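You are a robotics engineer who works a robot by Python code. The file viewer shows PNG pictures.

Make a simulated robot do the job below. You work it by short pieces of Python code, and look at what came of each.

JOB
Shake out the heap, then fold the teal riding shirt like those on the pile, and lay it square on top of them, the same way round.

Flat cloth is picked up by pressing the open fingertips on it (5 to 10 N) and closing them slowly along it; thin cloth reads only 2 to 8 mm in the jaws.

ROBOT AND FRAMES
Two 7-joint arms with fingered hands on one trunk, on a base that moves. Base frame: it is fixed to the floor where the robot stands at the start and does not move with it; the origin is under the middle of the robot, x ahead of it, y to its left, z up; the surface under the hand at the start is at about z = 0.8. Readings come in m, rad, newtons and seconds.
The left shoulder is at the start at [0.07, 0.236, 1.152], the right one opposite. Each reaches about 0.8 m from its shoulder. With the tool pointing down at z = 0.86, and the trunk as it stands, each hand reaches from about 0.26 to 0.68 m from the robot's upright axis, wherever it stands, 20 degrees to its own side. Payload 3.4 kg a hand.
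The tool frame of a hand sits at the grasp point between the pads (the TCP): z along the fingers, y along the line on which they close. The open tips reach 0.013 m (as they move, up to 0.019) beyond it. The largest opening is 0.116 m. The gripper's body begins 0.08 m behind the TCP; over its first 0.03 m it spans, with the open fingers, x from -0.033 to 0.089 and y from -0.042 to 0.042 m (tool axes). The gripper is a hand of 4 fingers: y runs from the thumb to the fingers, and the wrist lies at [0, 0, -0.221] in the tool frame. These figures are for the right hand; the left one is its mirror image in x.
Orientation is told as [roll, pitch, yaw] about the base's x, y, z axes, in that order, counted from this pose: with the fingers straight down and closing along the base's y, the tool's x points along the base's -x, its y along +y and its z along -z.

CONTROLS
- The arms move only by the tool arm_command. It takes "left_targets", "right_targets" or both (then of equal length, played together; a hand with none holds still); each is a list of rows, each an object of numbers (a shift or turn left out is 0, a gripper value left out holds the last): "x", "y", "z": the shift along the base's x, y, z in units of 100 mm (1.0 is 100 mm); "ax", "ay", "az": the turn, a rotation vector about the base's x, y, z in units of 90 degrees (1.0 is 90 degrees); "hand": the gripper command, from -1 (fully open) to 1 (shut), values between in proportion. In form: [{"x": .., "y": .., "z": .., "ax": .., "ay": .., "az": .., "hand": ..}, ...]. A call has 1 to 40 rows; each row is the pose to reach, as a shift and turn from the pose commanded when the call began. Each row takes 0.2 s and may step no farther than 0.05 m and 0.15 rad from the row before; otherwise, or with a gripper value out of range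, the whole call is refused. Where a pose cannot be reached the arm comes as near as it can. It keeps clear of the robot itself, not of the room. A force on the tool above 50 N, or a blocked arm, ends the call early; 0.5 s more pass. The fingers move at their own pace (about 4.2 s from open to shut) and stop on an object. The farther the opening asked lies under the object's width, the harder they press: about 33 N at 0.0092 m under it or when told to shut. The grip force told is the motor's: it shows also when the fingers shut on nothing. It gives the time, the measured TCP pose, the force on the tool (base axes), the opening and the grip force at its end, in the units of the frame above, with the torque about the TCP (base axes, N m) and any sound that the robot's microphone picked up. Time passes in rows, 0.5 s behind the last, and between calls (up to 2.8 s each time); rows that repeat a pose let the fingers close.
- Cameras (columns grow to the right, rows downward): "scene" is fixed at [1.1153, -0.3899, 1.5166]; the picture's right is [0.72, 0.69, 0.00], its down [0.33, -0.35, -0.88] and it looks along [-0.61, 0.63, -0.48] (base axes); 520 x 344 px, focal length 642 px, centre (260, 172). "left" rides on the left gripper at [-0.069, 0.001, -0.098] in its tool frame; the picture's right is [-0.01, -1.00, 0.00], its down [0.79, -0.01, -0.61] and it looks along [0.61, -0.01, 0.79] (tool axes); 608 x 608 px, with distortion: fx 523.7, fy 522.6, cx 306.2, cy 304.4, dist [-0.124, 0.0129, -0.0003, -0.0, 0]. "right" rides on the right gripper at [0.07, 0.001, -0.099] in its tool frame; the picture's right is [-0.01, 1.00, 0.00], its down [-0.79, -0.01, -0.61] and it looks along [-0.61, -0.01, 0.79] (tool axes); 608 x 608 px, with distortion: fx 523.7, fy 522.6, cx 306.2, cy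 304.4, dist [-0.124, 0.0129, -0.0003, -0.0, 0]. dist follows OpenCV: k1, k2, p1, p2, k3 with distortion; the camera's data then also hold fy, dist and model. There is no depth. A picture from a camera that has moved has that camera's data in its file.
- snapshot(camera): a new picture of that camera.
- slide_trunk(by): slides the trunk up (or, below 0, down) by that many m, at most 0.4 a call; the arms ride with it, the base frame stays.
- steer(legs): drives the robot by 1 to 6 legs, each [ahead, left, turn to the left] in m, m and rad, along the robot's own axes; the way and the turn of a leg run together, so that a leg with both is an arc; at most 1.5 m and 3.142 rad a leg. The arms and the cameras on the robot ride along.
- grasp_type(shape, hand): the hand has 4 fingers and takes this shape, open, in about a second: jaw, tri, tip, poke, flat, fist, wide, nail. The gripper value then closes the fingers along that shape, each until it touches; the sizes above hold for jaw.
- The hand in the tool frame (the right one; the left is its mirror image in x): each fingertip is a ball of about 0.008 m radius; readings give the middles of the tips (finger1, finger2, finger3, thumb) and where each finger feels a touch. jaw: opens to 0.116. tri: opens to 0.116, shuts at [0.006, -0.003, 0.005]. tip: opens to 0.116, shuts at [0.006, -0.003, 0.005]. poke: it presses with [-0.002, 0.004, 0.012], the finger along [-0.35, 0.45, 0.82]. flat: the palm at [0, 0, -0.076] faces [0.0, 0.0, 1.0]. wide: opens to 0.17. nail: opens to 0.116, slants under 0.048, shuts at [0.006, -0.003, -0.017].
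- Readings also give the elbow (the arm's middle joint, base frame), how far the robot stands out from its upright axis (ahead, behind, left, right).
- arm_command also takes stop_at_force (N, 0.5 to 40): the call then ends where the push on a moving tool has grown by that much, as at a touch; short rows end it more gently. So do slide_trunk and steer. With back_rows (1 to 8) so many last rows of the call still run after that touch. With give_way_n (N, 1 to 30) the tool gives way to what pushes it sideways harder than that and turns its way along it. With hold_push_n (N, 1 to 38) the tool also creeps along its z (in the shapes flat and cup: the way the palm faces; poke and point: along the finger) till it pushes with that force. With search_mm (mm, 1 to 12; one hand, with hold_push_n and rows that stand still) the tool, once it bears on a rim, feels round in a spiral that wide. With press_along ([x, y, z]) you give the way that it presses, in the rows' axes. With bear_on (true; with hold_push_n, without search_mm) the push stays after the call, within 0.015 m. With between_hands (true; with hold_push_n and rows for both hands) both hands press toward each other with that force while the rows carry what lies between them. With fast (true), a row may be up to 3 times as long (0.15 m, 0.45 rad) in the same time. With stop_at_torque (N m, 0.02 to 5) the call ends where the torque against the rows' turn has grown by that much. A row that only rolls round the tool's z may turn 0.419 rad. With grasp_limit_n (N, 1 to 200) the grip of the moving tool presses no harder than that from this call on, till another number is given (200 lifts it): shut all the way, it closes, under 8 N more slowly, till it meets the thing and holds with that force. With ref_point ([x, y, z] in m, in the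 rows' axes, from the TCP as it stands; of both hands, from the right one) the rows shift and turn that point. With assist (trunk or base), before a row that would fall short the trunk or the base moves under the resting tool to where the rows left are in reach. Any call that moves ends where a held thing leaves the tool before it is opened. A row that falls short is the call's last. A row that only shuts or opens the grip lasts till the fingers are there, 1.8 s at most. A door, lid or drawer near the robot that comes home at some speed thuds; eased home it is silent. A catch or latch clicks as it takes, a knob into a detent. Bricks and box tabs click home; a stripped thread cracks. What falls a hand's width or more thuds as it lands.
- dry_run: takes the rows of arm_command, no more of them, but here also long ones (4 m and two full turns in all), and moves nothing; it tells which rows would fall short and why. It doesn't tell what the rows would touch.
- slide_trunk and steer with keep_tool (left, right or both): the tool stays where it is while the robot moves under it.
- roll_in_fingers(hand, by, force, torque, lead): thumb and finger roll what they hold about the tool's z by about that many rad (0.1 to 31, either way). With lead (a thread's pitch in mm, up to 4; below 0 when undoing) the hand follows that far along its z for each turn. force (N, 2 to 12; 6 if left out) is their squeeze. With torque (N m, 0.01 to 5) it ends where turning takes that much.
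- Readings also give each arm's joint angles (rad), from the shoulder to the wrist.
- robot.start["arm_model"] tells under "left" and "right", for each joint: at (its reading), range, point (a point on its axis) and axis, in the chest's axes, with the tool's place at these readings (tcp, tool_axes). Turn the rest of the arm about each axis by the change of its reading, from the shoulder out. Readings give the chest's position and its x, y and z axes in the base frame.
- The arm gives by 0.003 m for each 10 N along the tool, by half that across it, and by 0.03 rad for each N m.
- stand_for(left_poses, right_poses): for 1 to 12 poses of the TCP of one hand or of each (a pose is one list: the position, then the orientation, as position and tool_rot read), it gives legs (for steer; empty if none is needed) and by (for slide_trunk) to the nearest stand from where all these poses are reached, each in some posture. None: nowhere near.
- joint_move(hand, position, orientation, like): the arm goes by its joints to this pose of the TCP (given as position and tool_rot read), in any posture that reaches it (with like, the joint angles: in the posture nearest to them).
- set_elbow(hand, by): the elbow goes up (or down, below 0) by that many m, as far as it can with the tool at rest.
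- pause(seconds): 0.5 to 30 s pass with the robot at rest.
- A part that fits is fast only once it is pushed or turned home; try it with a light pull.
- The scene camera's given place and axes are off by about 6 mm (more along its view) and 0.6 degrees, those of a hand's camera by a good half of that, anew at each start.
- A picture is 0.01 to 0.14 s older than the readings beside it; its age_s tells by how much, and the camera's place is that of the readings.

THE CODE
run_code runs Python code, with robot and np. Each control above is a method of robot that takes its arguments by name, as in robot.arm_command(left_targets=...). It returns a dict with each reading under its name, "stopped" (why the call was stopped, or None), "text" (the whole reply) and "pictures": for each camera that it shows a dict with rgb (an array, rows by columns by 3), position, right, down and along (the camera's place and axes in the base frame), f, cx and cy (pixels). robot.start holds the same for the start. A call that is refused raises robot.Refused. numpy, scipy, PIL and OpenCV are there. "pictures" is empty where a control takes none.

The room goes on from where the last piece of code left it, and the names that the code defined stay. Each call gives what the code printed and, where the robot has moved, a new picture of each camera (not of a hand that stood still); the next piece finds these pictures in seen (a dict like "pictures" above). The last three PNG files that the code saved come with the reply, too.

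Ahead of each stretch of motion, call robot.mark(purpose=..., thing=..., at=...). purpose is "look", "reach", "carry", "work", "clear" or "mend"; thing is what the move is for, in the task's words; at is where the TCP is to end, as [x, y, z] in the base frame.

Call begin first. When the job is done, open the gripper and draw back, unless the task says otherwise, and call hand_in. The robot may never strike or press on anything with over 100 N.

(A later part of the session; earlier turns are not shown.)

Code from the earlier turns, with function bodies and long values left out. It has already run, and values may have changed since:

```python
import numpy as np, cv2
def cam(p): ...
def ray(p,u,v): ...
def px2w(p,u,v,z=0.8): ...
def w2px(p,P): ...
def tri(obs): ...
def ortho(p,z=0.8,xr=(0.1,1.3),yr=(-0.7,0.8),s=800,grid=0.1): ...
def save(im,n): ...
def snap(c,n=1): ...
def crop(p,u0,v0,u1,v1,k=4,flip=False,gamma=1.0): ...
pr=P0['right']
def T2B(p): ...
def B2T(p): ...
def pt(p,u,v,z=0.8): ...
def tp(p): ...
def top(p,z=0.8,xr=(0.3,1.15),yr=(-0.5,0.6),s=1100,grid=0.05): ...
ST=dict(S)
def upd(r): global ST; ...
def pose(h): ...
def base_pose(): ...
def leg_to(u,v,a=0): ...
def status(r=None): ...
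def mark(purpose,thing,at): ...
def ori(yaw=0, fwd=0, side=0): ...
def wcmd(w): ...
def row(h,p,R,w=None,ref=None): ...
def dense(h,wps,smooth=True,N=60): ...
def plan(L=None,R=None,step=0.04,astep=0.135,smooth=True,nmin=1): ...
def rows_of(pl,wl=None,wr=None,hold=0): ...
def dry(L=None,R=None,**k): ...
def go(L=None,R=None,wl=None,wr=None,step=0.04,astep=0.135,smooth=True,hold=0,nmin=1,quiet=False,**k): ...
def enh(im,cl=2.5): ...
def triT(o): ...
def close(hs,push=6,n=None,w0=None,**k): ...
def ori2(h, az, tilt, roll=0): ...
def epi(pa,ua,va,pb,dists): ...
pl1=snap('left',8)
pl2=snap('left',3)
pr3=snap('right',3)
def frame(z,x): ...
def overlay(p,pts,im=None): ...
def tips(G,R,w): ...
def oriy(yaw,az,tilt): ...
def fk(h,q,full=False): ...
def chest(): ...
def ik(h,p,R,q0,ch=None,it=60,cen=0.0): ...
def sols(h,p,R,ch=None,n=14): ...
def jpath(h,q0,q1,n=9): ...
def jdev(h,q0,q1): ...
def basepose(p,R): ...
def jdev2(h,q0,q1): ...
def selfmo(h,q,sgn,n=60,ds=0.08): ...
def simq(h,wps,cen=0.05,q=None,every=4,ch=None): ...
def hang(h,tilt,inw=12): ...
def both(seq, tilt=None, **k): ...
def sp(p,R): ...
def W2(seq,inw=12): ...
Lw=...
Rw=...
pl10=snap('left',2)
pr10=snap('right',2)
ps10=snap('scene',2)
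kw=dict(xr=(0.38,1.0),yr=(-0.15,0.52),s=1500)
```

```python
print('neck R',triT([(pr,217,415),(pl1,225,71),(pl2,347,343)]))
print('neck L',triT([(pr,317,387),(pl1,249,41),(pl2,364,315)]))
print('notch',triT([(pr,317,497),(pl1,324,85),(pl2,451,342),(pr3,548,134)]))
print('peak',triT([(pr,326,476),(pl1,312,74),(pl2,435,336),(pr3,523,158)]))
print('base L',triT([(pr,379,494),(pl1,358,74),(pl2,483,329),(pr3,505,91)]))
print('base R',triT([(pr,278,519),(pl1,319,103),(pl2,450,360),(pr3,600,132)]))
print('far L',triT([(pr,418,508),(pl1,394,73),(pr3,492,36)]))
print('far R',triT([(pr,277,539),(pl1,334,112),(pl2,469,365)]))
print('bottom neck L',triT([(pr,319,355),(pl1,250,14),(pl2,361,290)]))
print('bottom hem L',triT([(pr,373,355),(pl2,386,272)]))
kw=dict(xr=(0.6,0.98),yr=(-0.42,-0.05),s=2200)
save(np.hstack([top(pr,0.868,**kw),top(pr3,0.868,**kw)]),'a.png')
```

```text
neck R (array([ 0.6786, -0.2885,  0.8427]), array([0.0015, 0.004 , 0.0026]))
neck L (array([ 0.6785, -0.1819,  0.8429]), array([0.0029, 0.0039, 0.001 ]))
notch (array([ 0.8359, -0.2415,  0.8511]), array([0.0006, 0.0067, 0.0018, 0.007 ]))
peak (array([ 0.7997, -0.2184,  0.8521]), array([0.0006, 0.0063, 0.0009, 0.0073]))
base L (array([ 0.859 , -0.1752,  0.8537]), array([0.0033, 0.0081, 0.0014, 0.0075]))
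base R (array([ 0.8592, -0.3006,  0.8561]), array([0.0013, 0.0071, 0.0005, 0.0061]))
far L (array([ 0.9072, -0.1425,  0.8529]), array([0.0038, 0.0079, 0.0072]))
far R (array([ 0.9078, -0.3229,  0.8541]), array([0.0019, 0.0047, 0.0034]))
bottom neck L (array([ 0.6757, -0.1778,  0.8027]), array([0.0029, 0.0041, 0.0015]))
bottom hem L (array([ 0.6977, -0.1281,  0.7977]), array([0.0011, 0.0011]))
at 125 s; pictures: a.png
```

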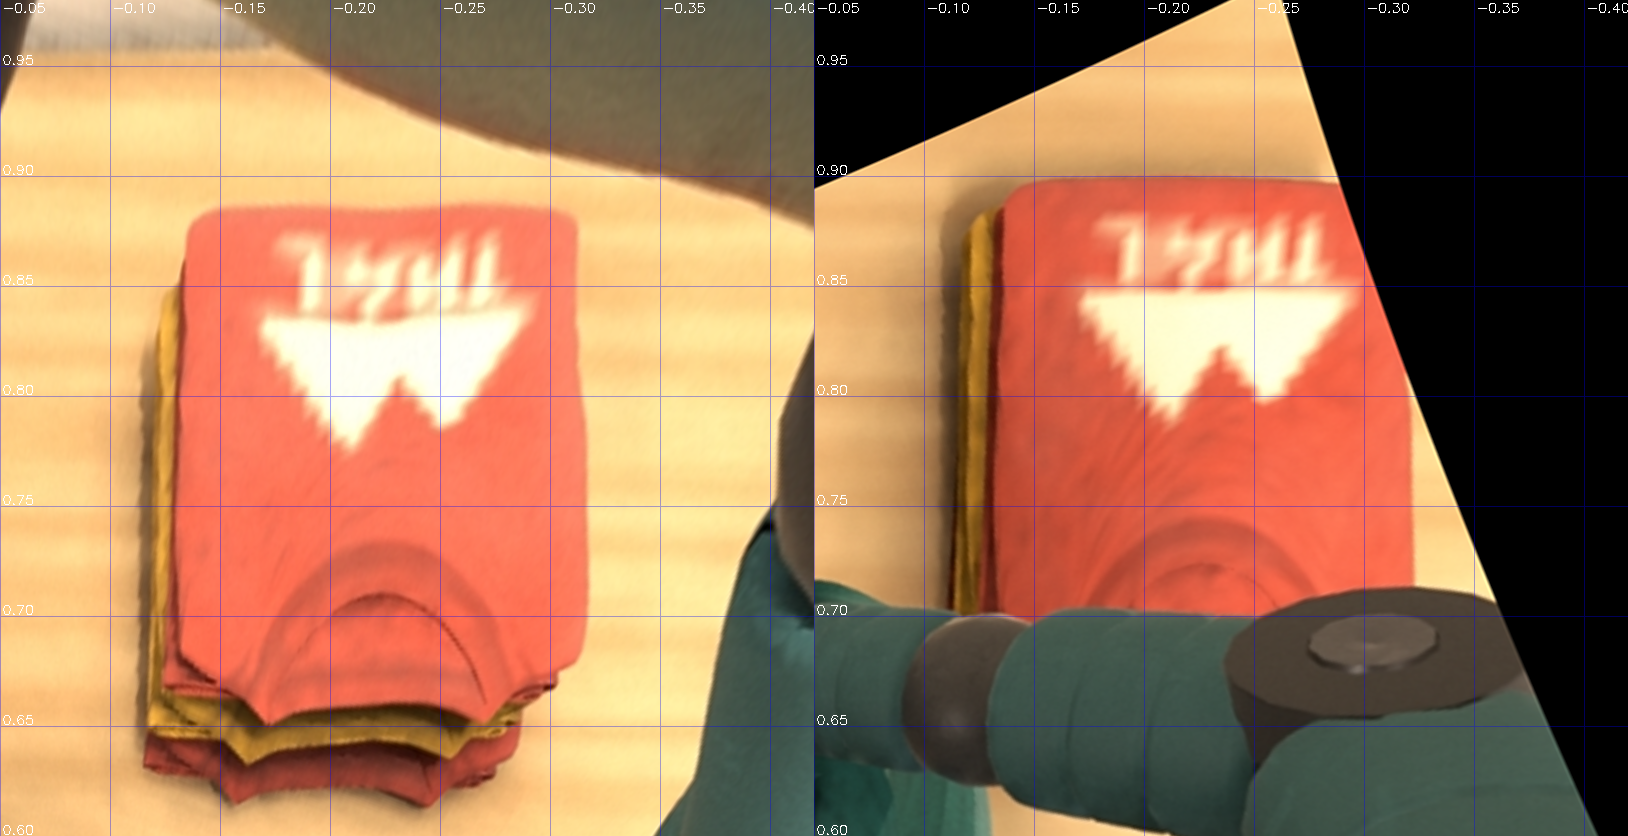

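```python
Y=2.4
Lw=[([0.77,0.38,0.95],ori(Y)),([0.765,0.385,0.87],ori(Y)),([0.765,0.385,0.814],ori(Y)),([0.77,0.29,0.92],ori(Y)),([0.775,0.17,0.825],ori(Y))]
Rw=[([0.495,0.27,0.97],ori(Y,-2)),([0.481,0.325,0.87],ori(Y)),([0.481,0.325,0.814],ori(Y)),([0.483,0.275,0.86],ori(Y)),([0.485,0.235,0.825],ori(Y))]
dry(L=Lw,R=Rw);simq('left',Lw);simq('right',Rw);
```

```text
18 rows: every row is in reach
left fingertips at the last pose, as now bent (base frame): [[0.66, 0.493, 0.82], [0.625, 0.477, 0.82], [0.667, 0.38, 0.82], [0.701, 0.395, 0.82]]
right fingertips at the last pose, as now bent (base frame): [[0.33, 0.434, 0.82], [0.365, 0.45, 0.82], [0.407, 0.352, 0.82], [0.374, 0.338, 0.82]]
left [0.78 0.33 1.05] [ 1.67  0.59 -1.36  1.44 -1.63  1.76 -0.7 ] 0.0
left [0.77 0.38 0.9 ] [ 1.52  0.71 -1.58  1.44 -1.6   1.52 -0.79] 0.0
left [0.77 0.35 0.87] [ 1.48  0.61 -1.62  1.4  -1.62  1.46 -0.73] 0.0
left [0.77 0.22 0.89] [ 1.53  0.23 -1.66  1.15 -1.57  1.47 -0.6 ] 0.0
left [0.78 0.17 0.82] [ 1.42  0.01 -1.7   0.88 -1.61  1.37 -0.64] 0.0
right [0.54 0.13 1.06] [ 2.08  0.49 -1.62  2.01  2.18 -1.57 -0.08] 0.0
right [0.5  0.26 0.98] [ 1.94  0.02 -1.66  1.87  1.95 -1.38  0.18] 0.0
right [0.48 0.32 0.85] [ 1.63 -0.29 -1.86  1.63  1.61 -1.26  0.29] 0.0
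right [0.48 0.24 0.82] [ 1.55  0.03 -1.9   1.97  1.43 -1.28  0.34] 0.0
at 125 s; pictures: scene
```

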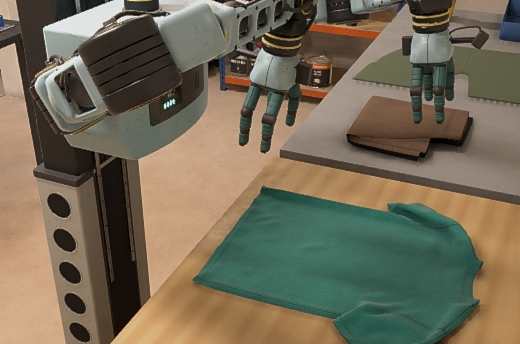

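```python
mark('reach','left sleeve and hem corner of the teal riding shirt',[0.765,0.385,0.87])
r=go(L=Lw[:2],R=Rw[:2],wl=0.036,wr=0.032,step=0.03)
pl11=snap('left',2);pr11=snap('right',2)
save(top(pl11,0.806,xr=(0.62,0.86),yr=(0.26,0.5),s=3500,grid=0.02),'a.png');save(top(pr11,0.804,xr=(0.4,0.64),yr=(0.21,0.45),s=3500,grid=0.02),'b.png')
```

```text
t 129.0 base [ 0.225  0.175 -0.001] chest z 1.1504
left [0.7657 0.385  0.8698] z [-0. -0. -1.] y [-0.04  1.   -0.  ] F [-0.4  0.3  0.2] w 0.0352 gf 0.0 q [1.36, 0.7, -1.45, 1.44, -1.72, 1.54, -0.8]
right [0.4812 0.325  0.8698] z [-0.01  0.   -1.  ] y [-0.05  1.    0.  ] F [-0.4 -0.4  0. ] w 0.0317 gf 0.0 q [1.86, -0.31, -1.9, 1.67, 1.83, -1.13, 0.26]
at 129 s; pictures: scene, right, left, a.png, b.png
```

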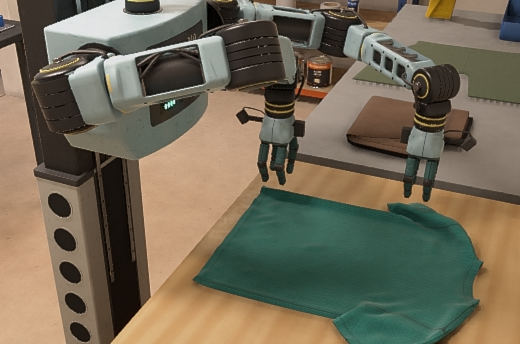

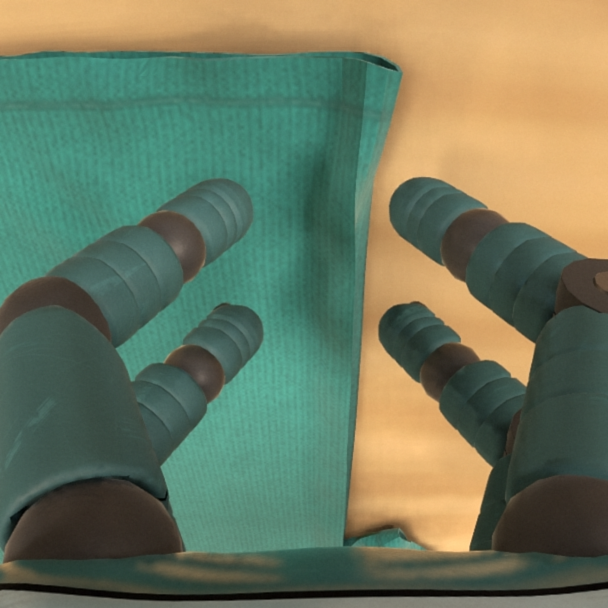

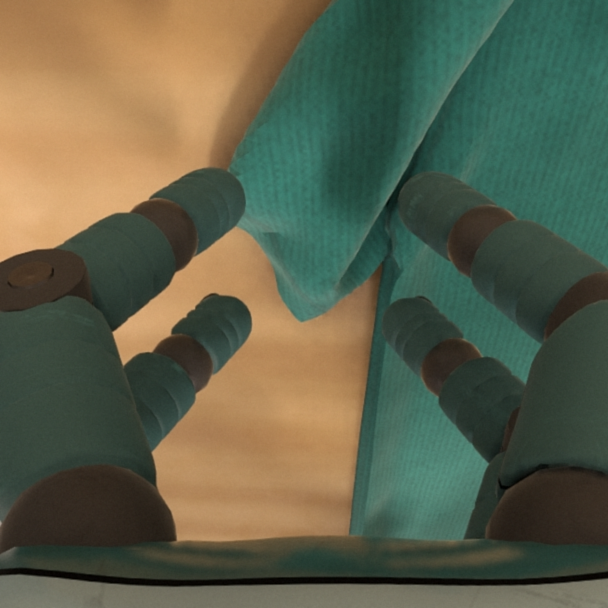

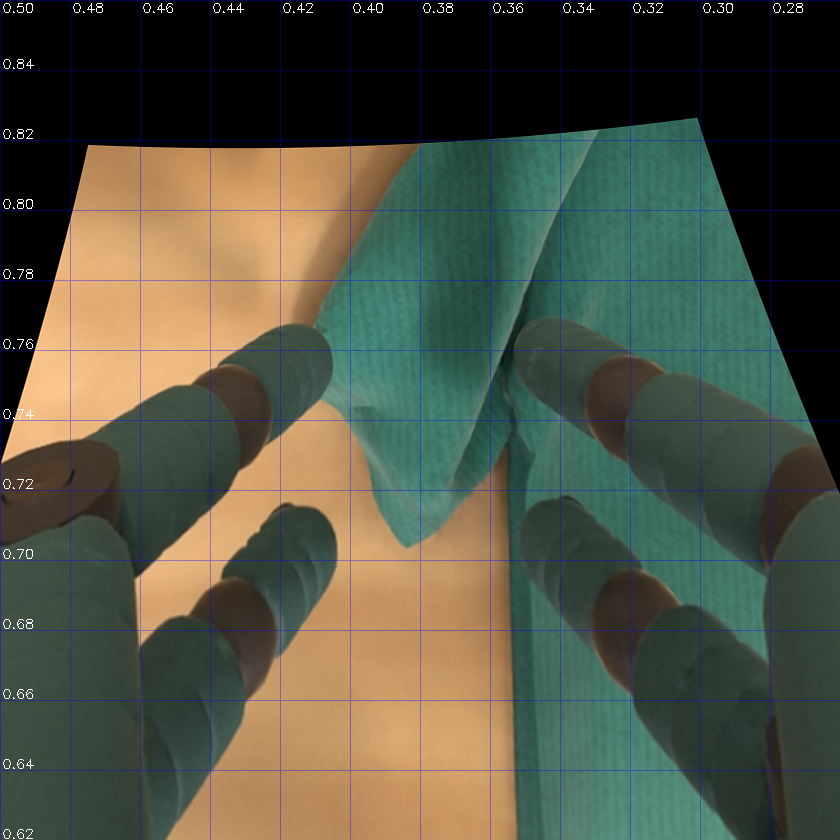

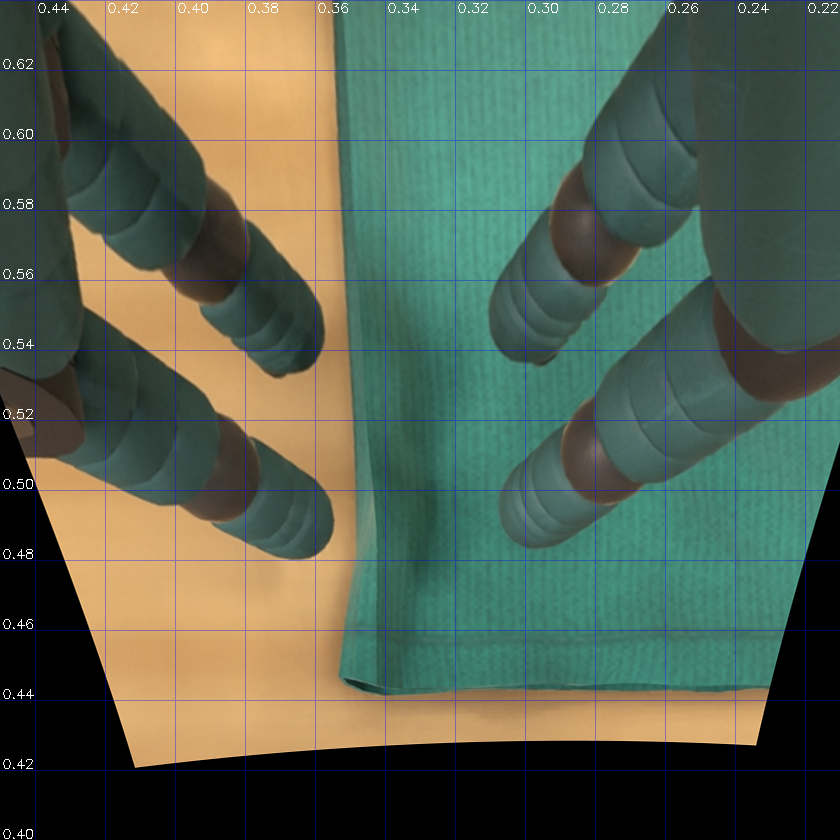

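```python
mark('reach','left sleeve and hem corner of the teal riding shirt',[0.765,0.395,0.815])
r=go(L=[([0.765,0.395,0.823],ori(Y))],R=[([0.477,0.328,0.823],ori(Y))],wl=0.028,wr=0.032,step=0.02,quiet=True)
def press(hs,push=6,n=5):
    r=upd(robot.arm_command(**{h+'_targets':[{}]*n for h in hs},hold_push_n=push));status(r);return r
r=press(['left','right'])
```

```text
t 131.7 base [ 0.225  0.175 -0.001] chest z 1.1539
left [0.7647 0.3948 0.8176] z [ 0.01 -0.   -1.  ] y [-0.05  1.   -0.  ] F [0.  0.3 3.7] w 0.0275 gf 0.0 q [1.28, 0.7, -1.49, 1.4, -1.78, 1.42, -0.82]
right [0.477  0.3277 0.8151] z [ 0. -0. -1.] y [-0.05  1.   -0.  ] F [-0.2  0.4  3.2] w 0.0317 gf 0.1 q [1.59, -0.33, -1.94, 1.6, 1.58, -1.2, 0.3]
at 132 s; pictures: scene, right, left
```

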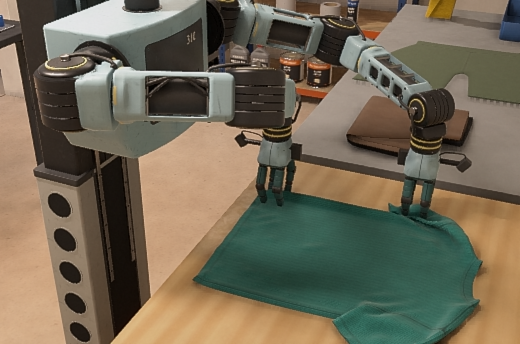

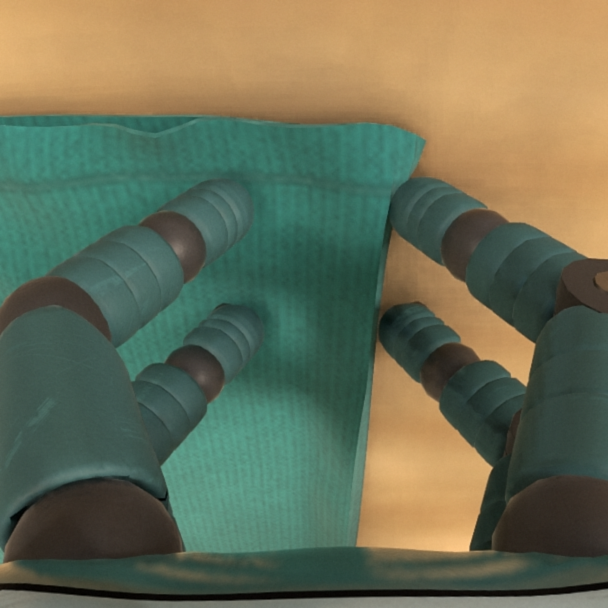

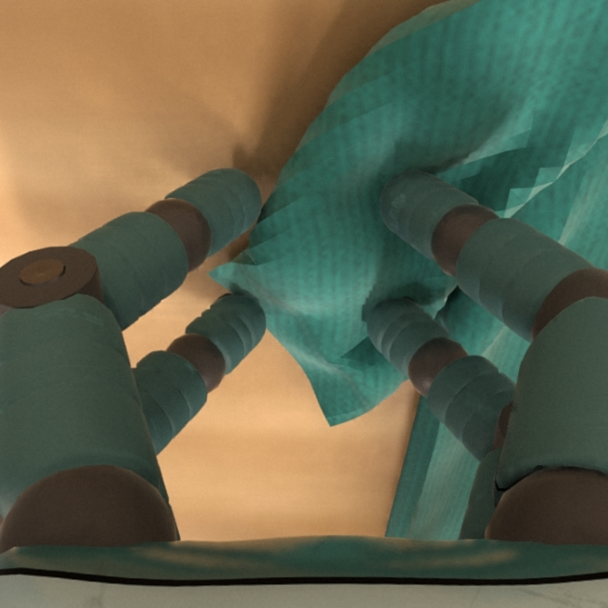

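```python
def pinch(shift,push=7,pre=2):
    # shift: hand -> table-frame vector by which the TCP goes while the fingers close
    hs=list(shift);n=int(np.ceil(max(ST[h+'_grip_width'] for h in hs)/0.0045));kw={}
    for h in hs:
        w0=ST[h+'_grip_width'];rows=[{}]*pre
        for i in range(n+2):
            f=min(1,(i+1)/n);d=T2B(np.array(shift[h],float)*f)*10
            rows=rows+[dict(x=float(d[0]),y=float(d[1]),z=float(d[2]),hand=wcmd(w0*(1-f)))]
        kw[h+'_targets']=rows
    r=upd(robot.arm_command(**kw,hold_push_n=push));status(r);return r
mark('work','pinch sleeve and hem corner of the teal riding shirt',[0.765,0.395,0.815])
r=pinch(dict(left=[0,0,0],right=[0,-0.008,0]))
```

```text
t 136.3 base [ 0.225  0.175 -0.001] chest z 1.1539
left [0.7652 0.3942 0.8151] z [ 0.01 -0.   -1.  ] y [-0.05  1.   -0.  ] F [-0.7 -1.1  6.7] w 0.0099 gf 33.0 q [1.27, 0.7, -1.49, 1.38, -1.78, 1.41, -0.83]
right [0.4767 0.3208 0.8126] z [ 0. -0. -1.] y [-0.05  1.   -0.  ] F [-1.1  1.5  6.7] w 0.0125 gf 33.1 q [1.59, -0.3, -1.95, 1.63, 1.57, -1.19, 0.31]
at 137 s; pictures: scene, right, left
```

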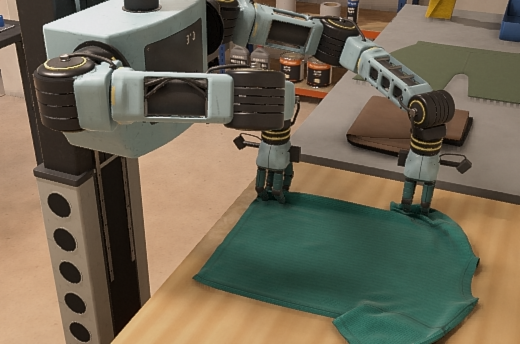

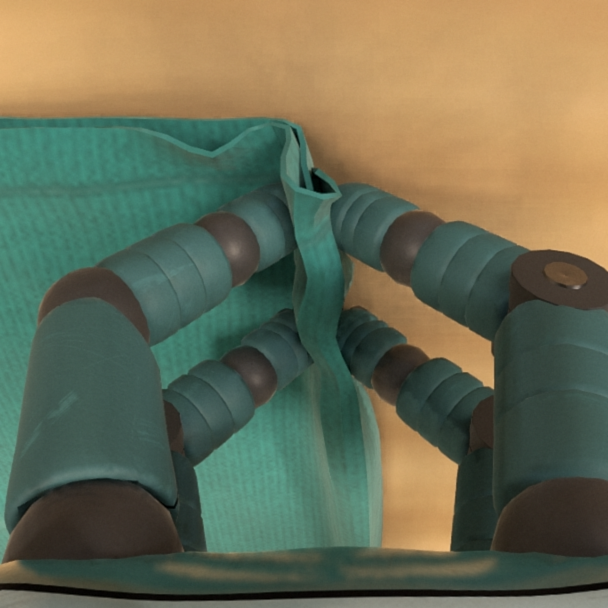

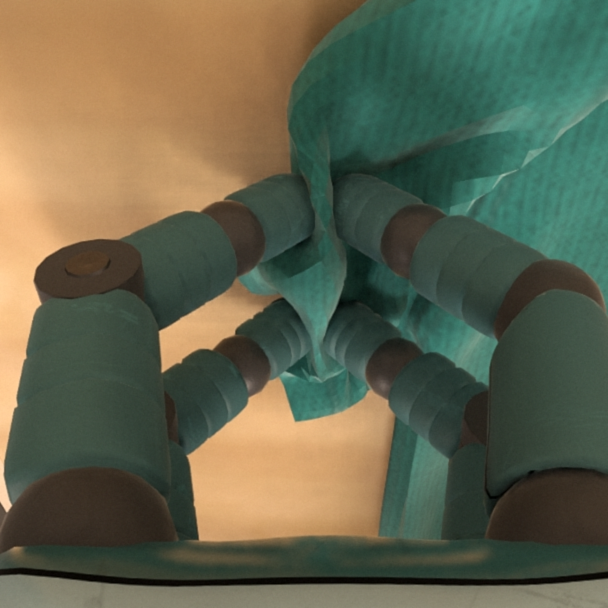

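```python
def arc(p0,p1,zap,angs,R):
    p0=np.array(p0,float);p1=np.array(p1,float);out=[]
    for a in angs:
        f=(1-np.cos(np.radians(a)))/2;p=p0+(p1-p0)*f;p[2]+=(zap-(p0[2]+p1[2])/2)*np.sin(np.radians(a));out.append((p,R))
    return out
L0=pose('left')[0];Rr0=pose('right')[0]
L1=[0.772,0.178,0.826];R1=[0.479,0.240,0.824]
angs=[30,60,90,120,150]
mark('work','fold the left side of the teal riding shirt in',L1)
r=go(L=arc(L0,L1,0.905,angs,ori(Y)),R=arc(Rr0,R1,0.846,angs,ori(Y)),step=0.018)
ps12=snap('scene',2);save(enh(crop(ps12,180,150,500,344,4,gamma=0.7),2),'a.png')
```

```text
t 140.6 base [ 0.225  0.175 -0.001] chest z 1.1538
left [0.7712 0.1926 0.8643] z [-0.01  0.   -1.  ] y [-0.05  1.    0.  ] F [-0.2  0.6  0.1] w 0.0099 gf 32.8 q [1.38, 0.13, -1.48, 1.06, -1.76, 1.54, -0.6]
right [0.4794 0.2439 0.8346] z [ 0. -0. -1.] y [-0.04  1.   -0.  ] F [-0.3  0.4 -0.2] w 0.0122 gf 32.6 q [1.68, -0.04, -1.94, 1.97, 1.52, -1.19, 0.38]
at 141 s; pictures: scene, right, left, a.png
```

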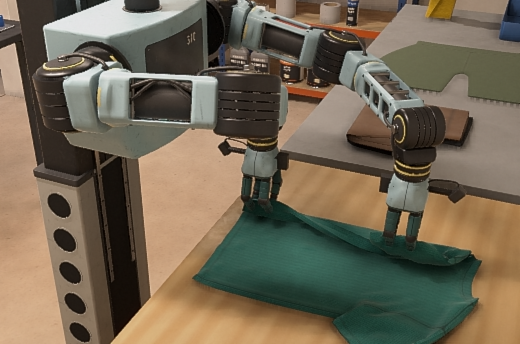

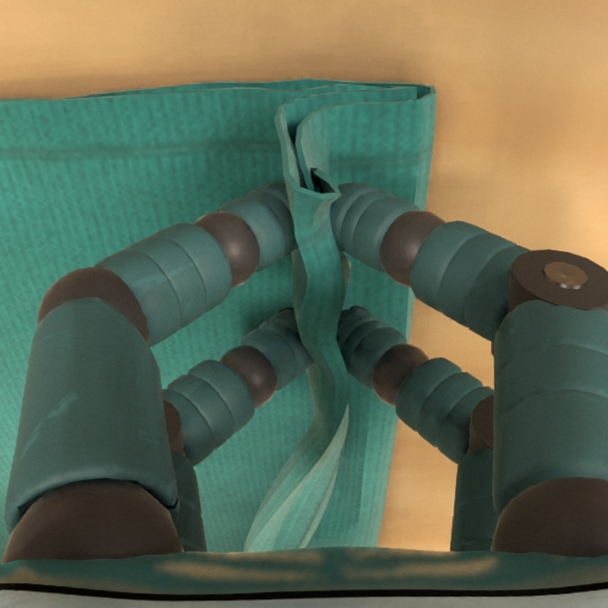

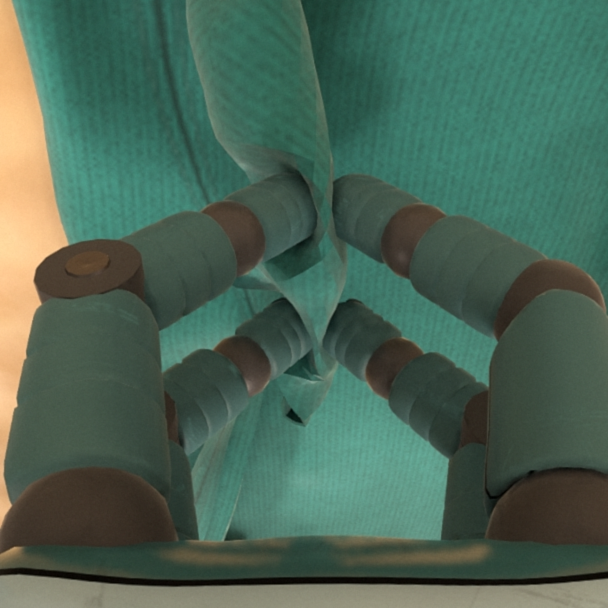

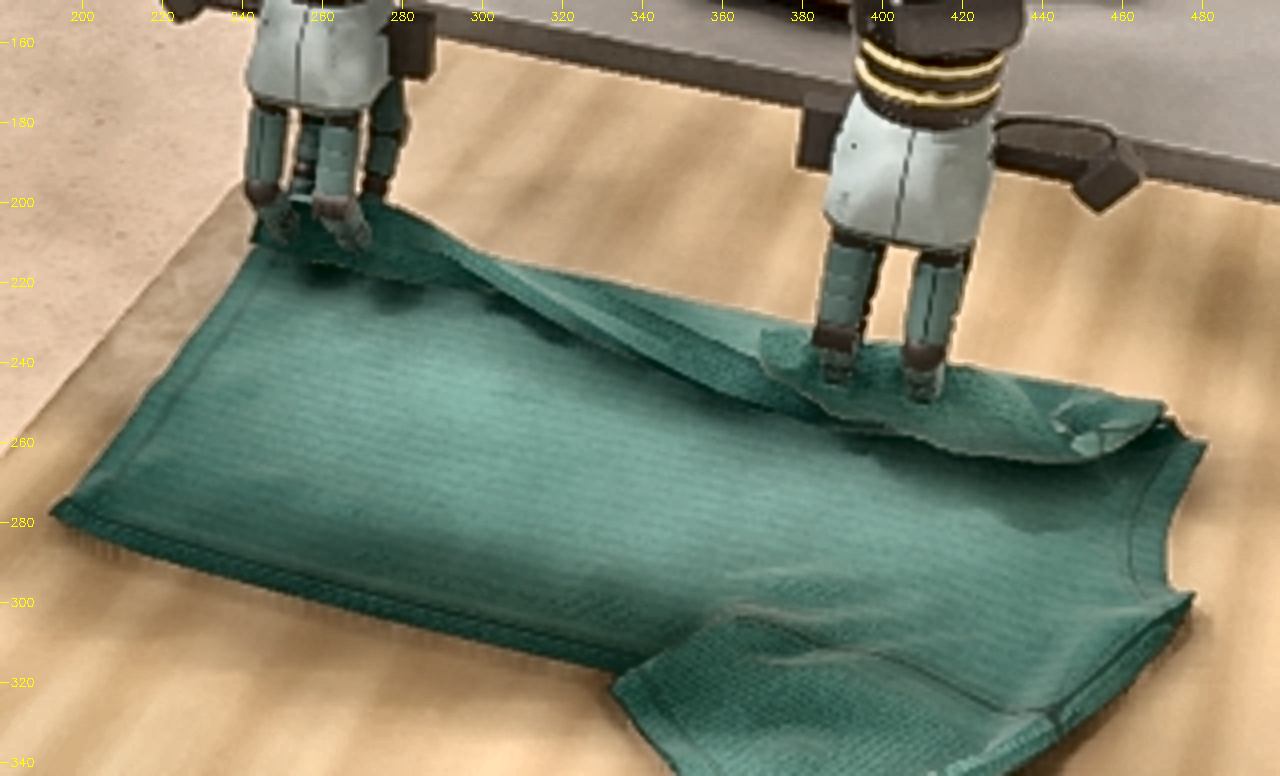

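```python
pl12=snap('left',1);pr12=snap('right',1)
print('right cam fold',[np.round(pt(pr12,*q,0.806),3).tolist() for q in[(436,90),(427,190),(409,340),(380,540)]])
print('left cam fold',[np.round(pt(pl12,*q,0.806),3).tolist() for q in[(12,0),(45,140),(64,240)]])
print('scene',[np.round(pt(ps12,*q,0.803),3).tolist() for q in[(192,277),(481,260),(478,298),(470,250),(370,229),(310,216),(332,321)]])
print('scene before',[np.round(pt(ps10,*q,0.803),3).tolist() for q in[(192,280),(484,262),(480,300),(332,322)]])
kw=dict(xr=(0.38,1.0),yr=(-0.15,0.52),s=1500)
save(top(ps12,0.805,**kw),'a.png')
```

```text
right cam fold [[0.441, 0.274, 0.806], [0.467, 0.276, 0.806], [0.52, 0.278, 0.806], [0.649, 0.285, 0.806]]
left cam fold [[0.824, 0.277, 0.806], [0.783, 0.275, 0.806], [0.746, 0.277, 0.806]]
scene [[0.44, 0.026, 0.803], [0.907, 0.276, 0.803], [0.914, 0.163, 0.803], [0.884, 0.3, 0.803], [0.693, 0.296, 0.803], [0.568, 0.295, 0.803], [0.702, 0.012, 0.803]]
scene before [[0.444, 0.018, 0.803], [0.913, 0.272, 0.803], [0.918, 0.159, 0.803], [0.703, 0.01, 0.803]]
at 141 s; pictures: a.png
```

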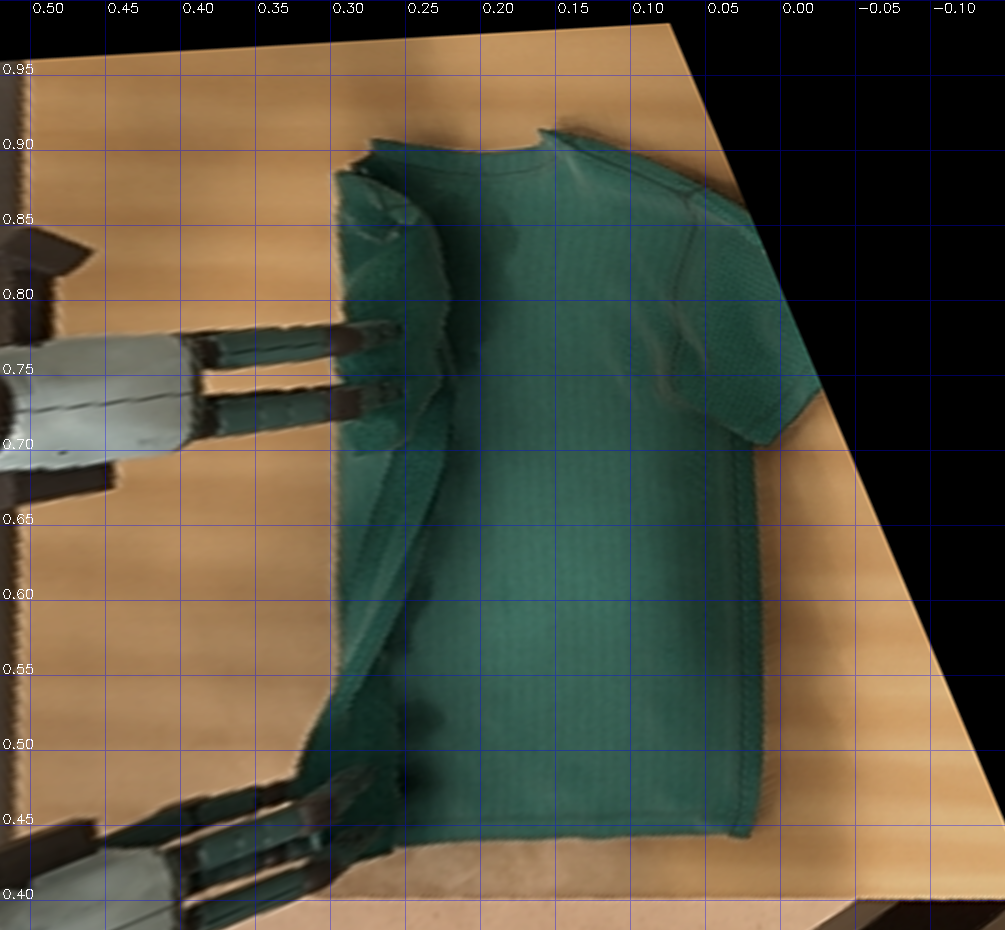

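```python
mark('work','fold the left side of the teal riding shirt in',[0.772,0.203,0.828])
r=go(L=[([0.772,0.203,0.828],ori(Y))],R=[([0.479,0.251,0.825],ori(Y))],step=0.012)
pl12=snap('left',1);pr12=snap('right',1);ps12=snap('scene',2)
save(np.hstack([top(pl12,0.806,xr=(0.42,0.86),yr=(0.14,0.36),s=2400,grid=0.02),top(pr12,0.806,xr=(0.42,0.86),yr=(0.14,0.36),s=2400,grid=0.02)]),'a.png');save(top(ps12,0.805,**kw),'b.png')
```

```text
t 142.4 base [ 0.225  0.175 -0.001] chest z 1.1538
left [0.7722 0.2028 0.8282] z [-0.  0. -1.] y [-0.03  1.    0.  ] F [-0.5 -0.1  0.1] w 0.0099 gf 32.7 q [1.33, 0.14, -1.52, 1.04, -1.79, 1.47, -0.62]
right [0.4788 0.251  0.825 ] z [-0.  0. -1.] y [-0.05  1.    0.  ] F [-0.2  0.1  0.6] w 0.0122 gf 33.2 q [1.65, -0.06, -1.96, 1.94, 1.5, -1.18, 0.37]
at 143 s; pictures: scene, right, left, a.png, b.png
```

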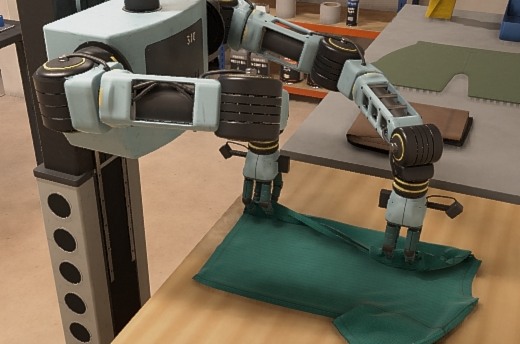

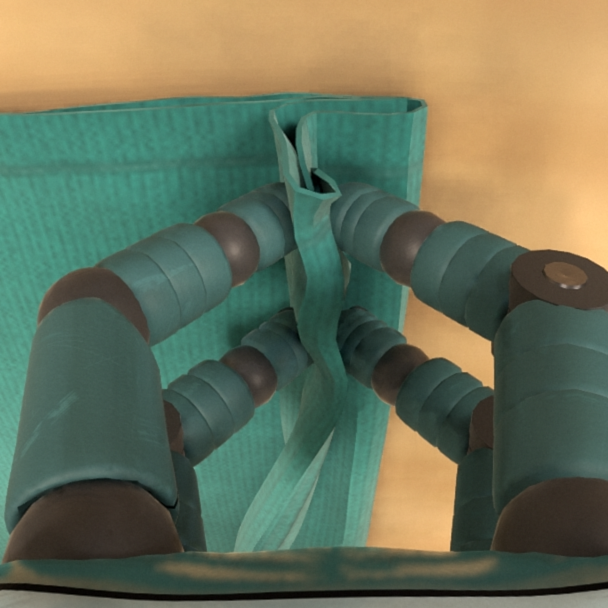

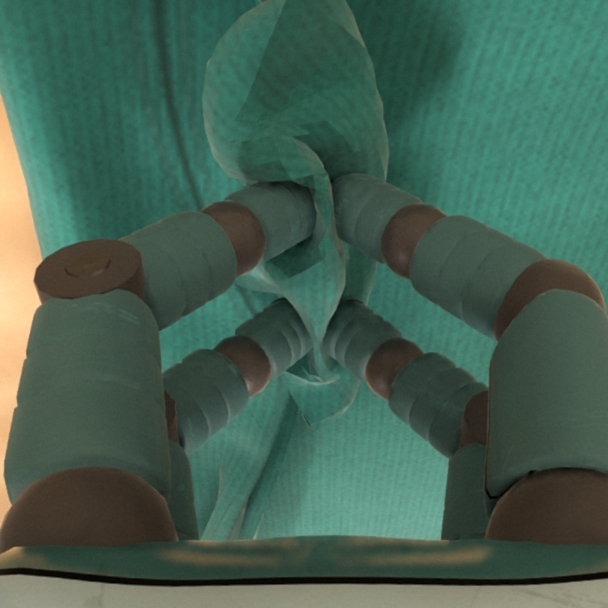

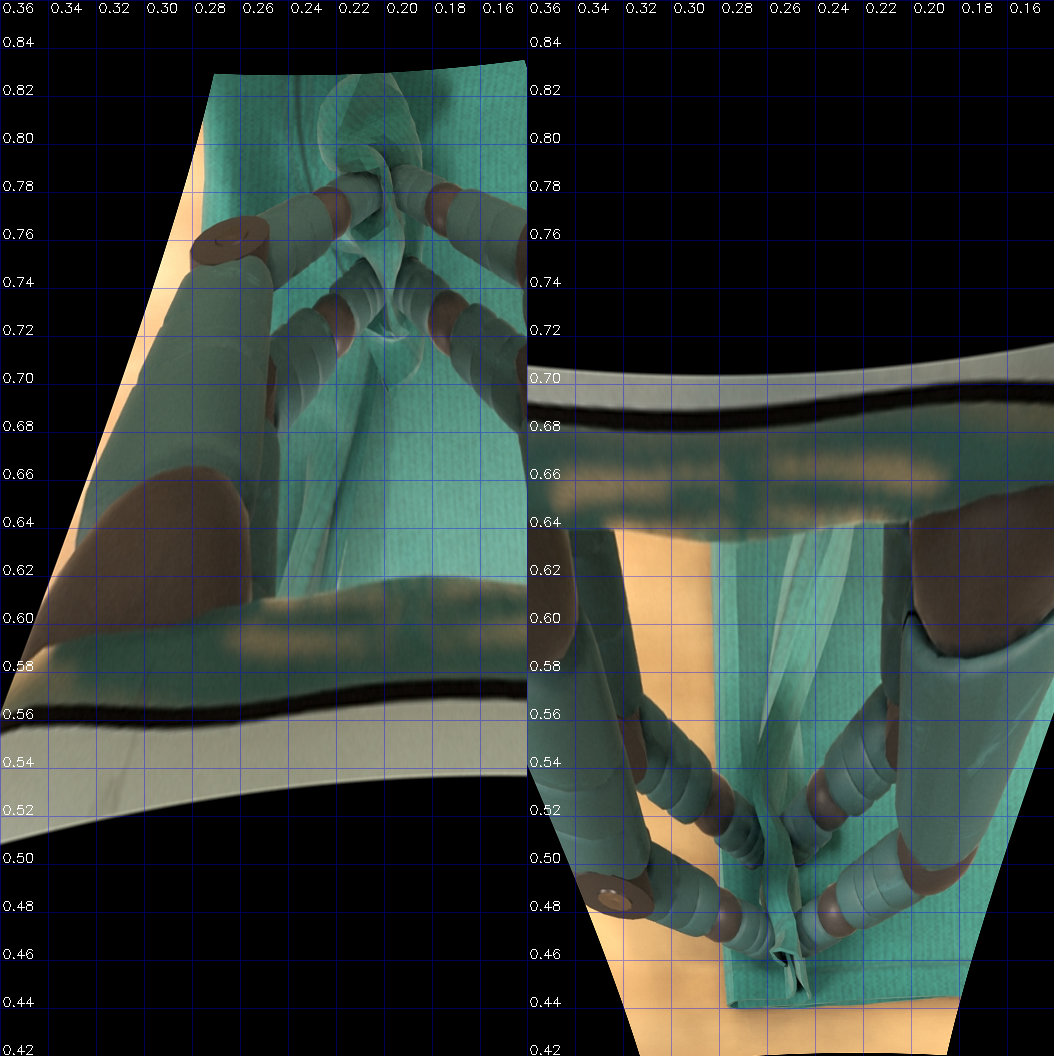

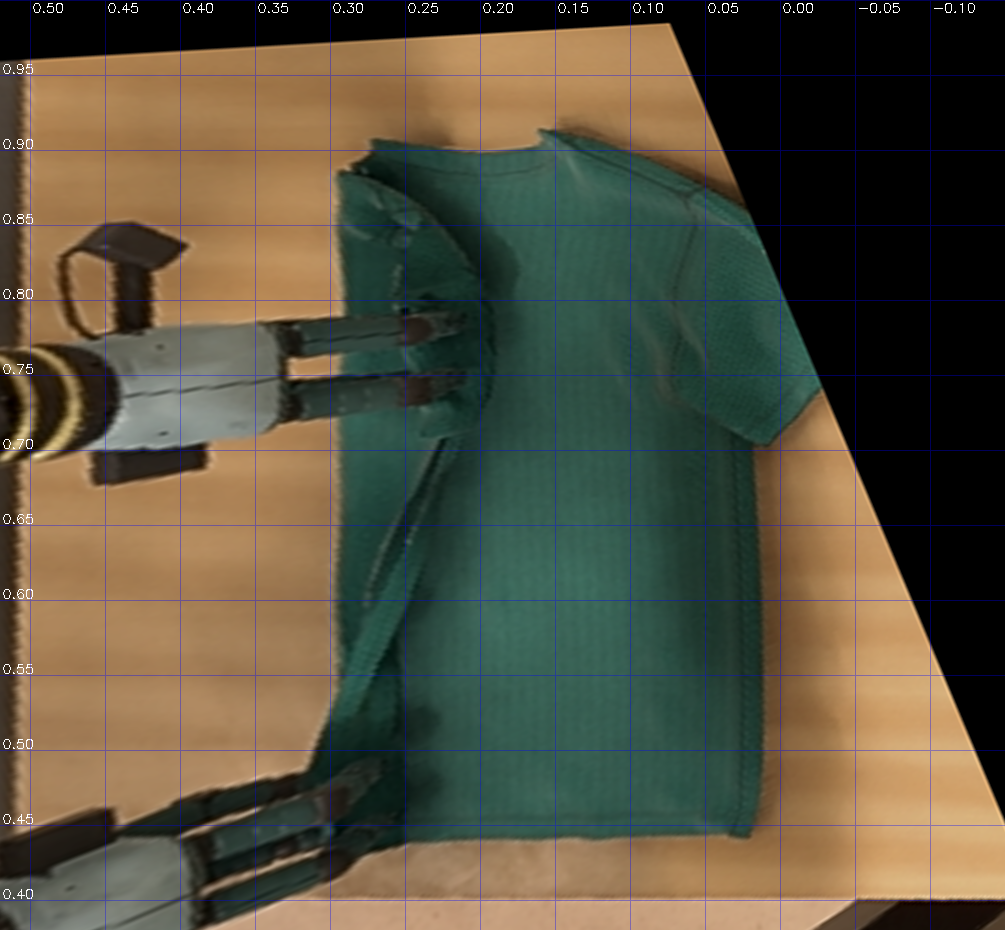

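```python
Rq=ori(Y)
Lw=[([0.771,0.225,0.875],Rq),([0.770,0.28,0.902],Rq),([0.768,0.328,0.895],Rq),([0.768,0.328,0.876],Rq),([0.77,0.29,0.880],Rq),([0.771,0.25,0.870],Rq),([0.772,0.222,0.848],Rq),([0.772,0.212,0.828],Rq)]
Rw=[([0.479,0.256,0.837],Rq),([0.478,0.275,0.848],Rq),([0.478,0.297,0.845],Rq),([0.478,0.297,0.838],Rq),([0.478,0.282,0.840],Rq),([0.479,0.265,0.838],Rq),([0.479,0.253,0.832],Rq),([0.479,0.249,0.825],Rq)]
mark('mend','left side fold of the teal riding shirt',Lw[-1][0])
r=go(L=Lw,R=Rw,step=0.016)
pl12=snap('left',1);pr12=snap('right',1);ps12=snap('scene',2)
save(np.hstack([top(pl12,0.806,xr=(0.42,0.86),yr=(0.14,0.36),s=2400,grid=0.02),top(pr12,0.806,xr=(0.42,0.86),yr=(0.14,0.36),s=2400,grid=0.02)]),'a.png');save(top(ps12,0.805,**kw),'b.png')
```

```text
t 147.5 base [ 0.225  0.175 -0.001] chest z 1.1514
left [0.7719 0.2121 0.8284] z [ 0. -0. -1.] y [-0.04  1.   -0.  ] F [-1.4  0.3  0.1] w 0.0099 gf 33.1 q [1.33, 0.19, -1.51, 1.09, -1.79, 1.47, -0.61]
right [0.4793 0.2494 0.8248] z [ 0. -0. -1.] y [-0.04  1.   -0.  ] F [ 0.  -0.2  0. ] w 0.0122 gf 32.3 q [1.68, -0.07, -1.96, 1.94, 1.52, -1.17, 0.39]
at 149 s; pictures: scene, left, a.png, b.png
```

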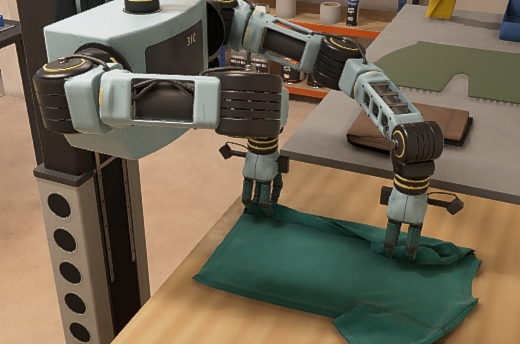

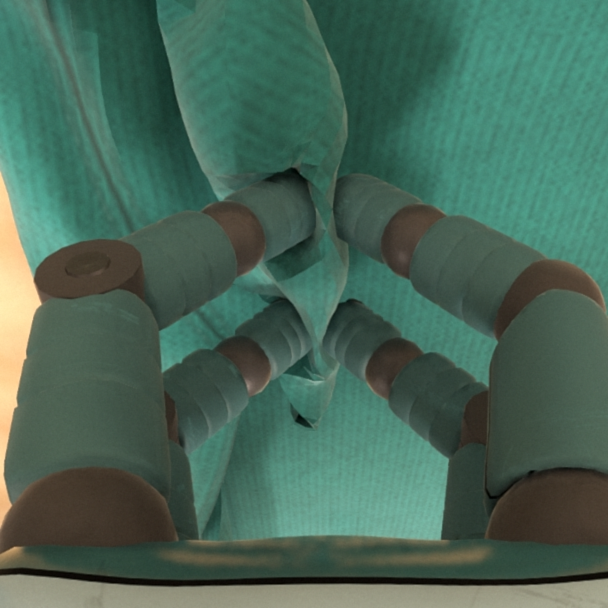

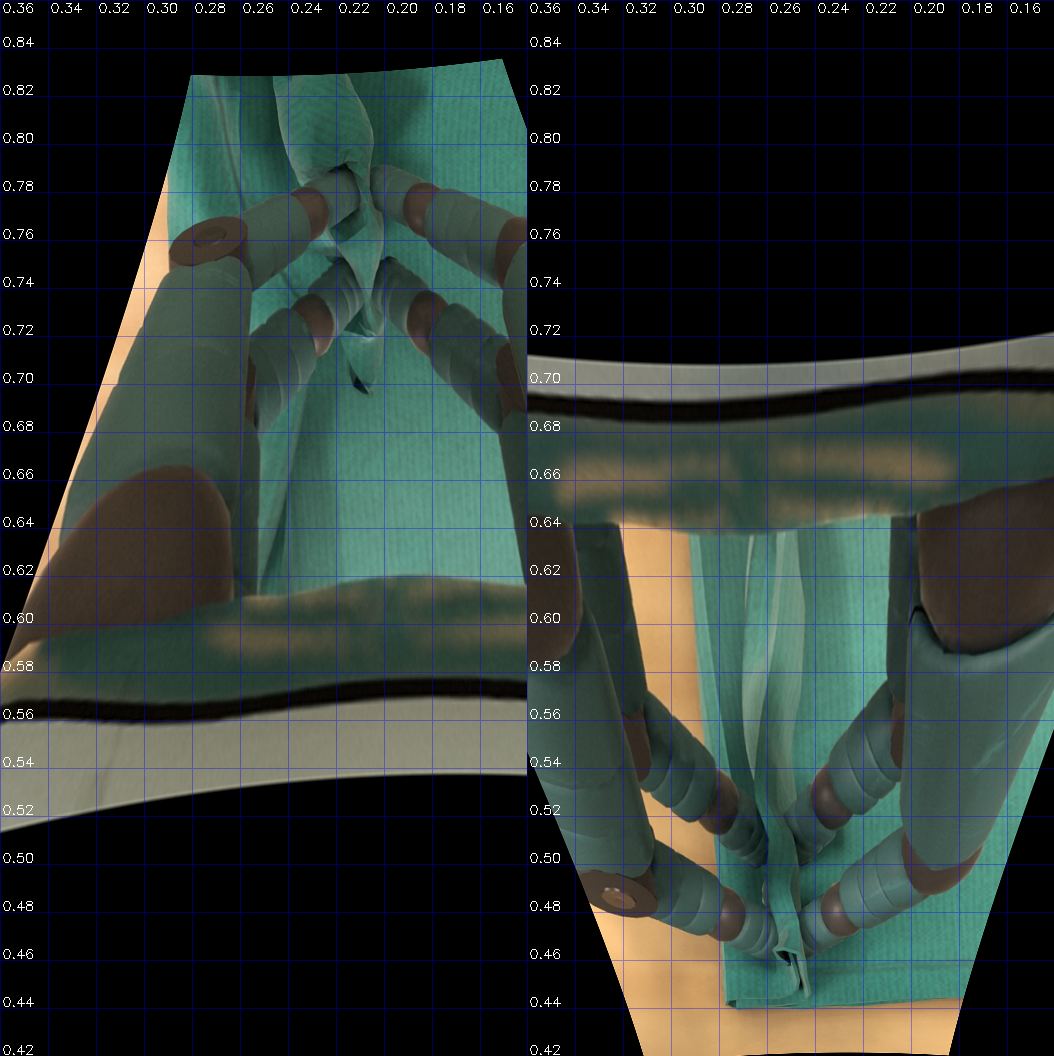

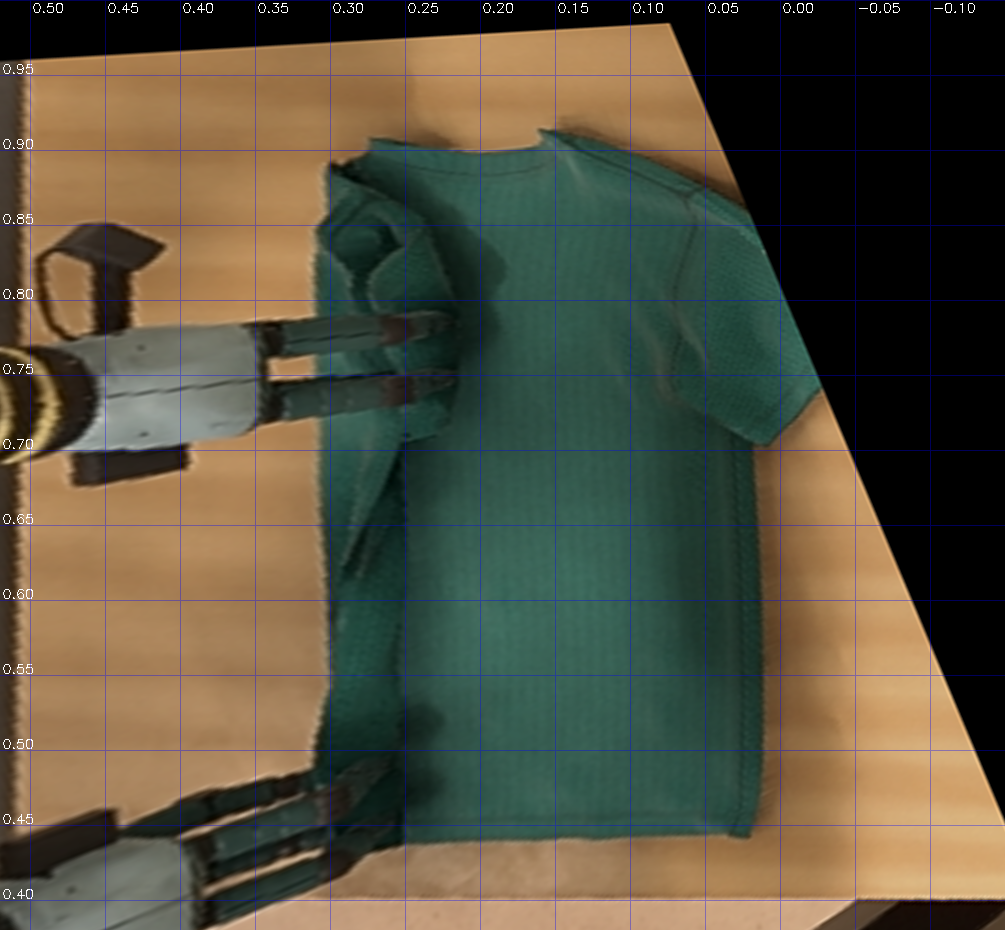

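```python
def release(shift,w=0.055,lift=0.0):
    n=int(np.ceil(w/0.0058));kw={}
    for h,sft in shift.items():
        rows=[]
        for i in range(n):
            f=(i+1)/n;d=T2B(np.array(sft,float)*f)*10
            rows.append(dict(x=float(d[0]),y=float(d[1]),z=float(d[2]),hand=wcmd(0.008+(w-0.008)*f)))
        kw[h+'_targets']=rows
    r=upd(robot.arm_command(**kw));status(r);return r
mark('clear','let go of the left side of the teal riding shirt',[0.772,0.19,0.83])
r=release(dict(left=[0,-0.026,0.002],right=[0,-0.03,0.0]))
```

```text
t 151.8 base [ 0.225  0.175 -0.001] chest z 1.1514
left [0.7721 0.1861 0.8299] z [ 0. -0. -1.] y [-0.04  1.   -0.  ] F [-0.7  0.7 -0.1] w 0.0544 gf 0.2 q [1.33, 0.1, -1.51, 1.0, -1.79, 1.47, -0.61]
right [0.4792 0.2191 0.8252] z [ 0.  0. -1.] y [-0.04  1.    0.  ] F [-0.4  0.1 -0.2] w 0.0544 gf 0.0 q [1.7, 0.03, -1.99, 2.05, 1.48, -1.15, 0.4]
at 152 s; pictures: scene, right, left
```

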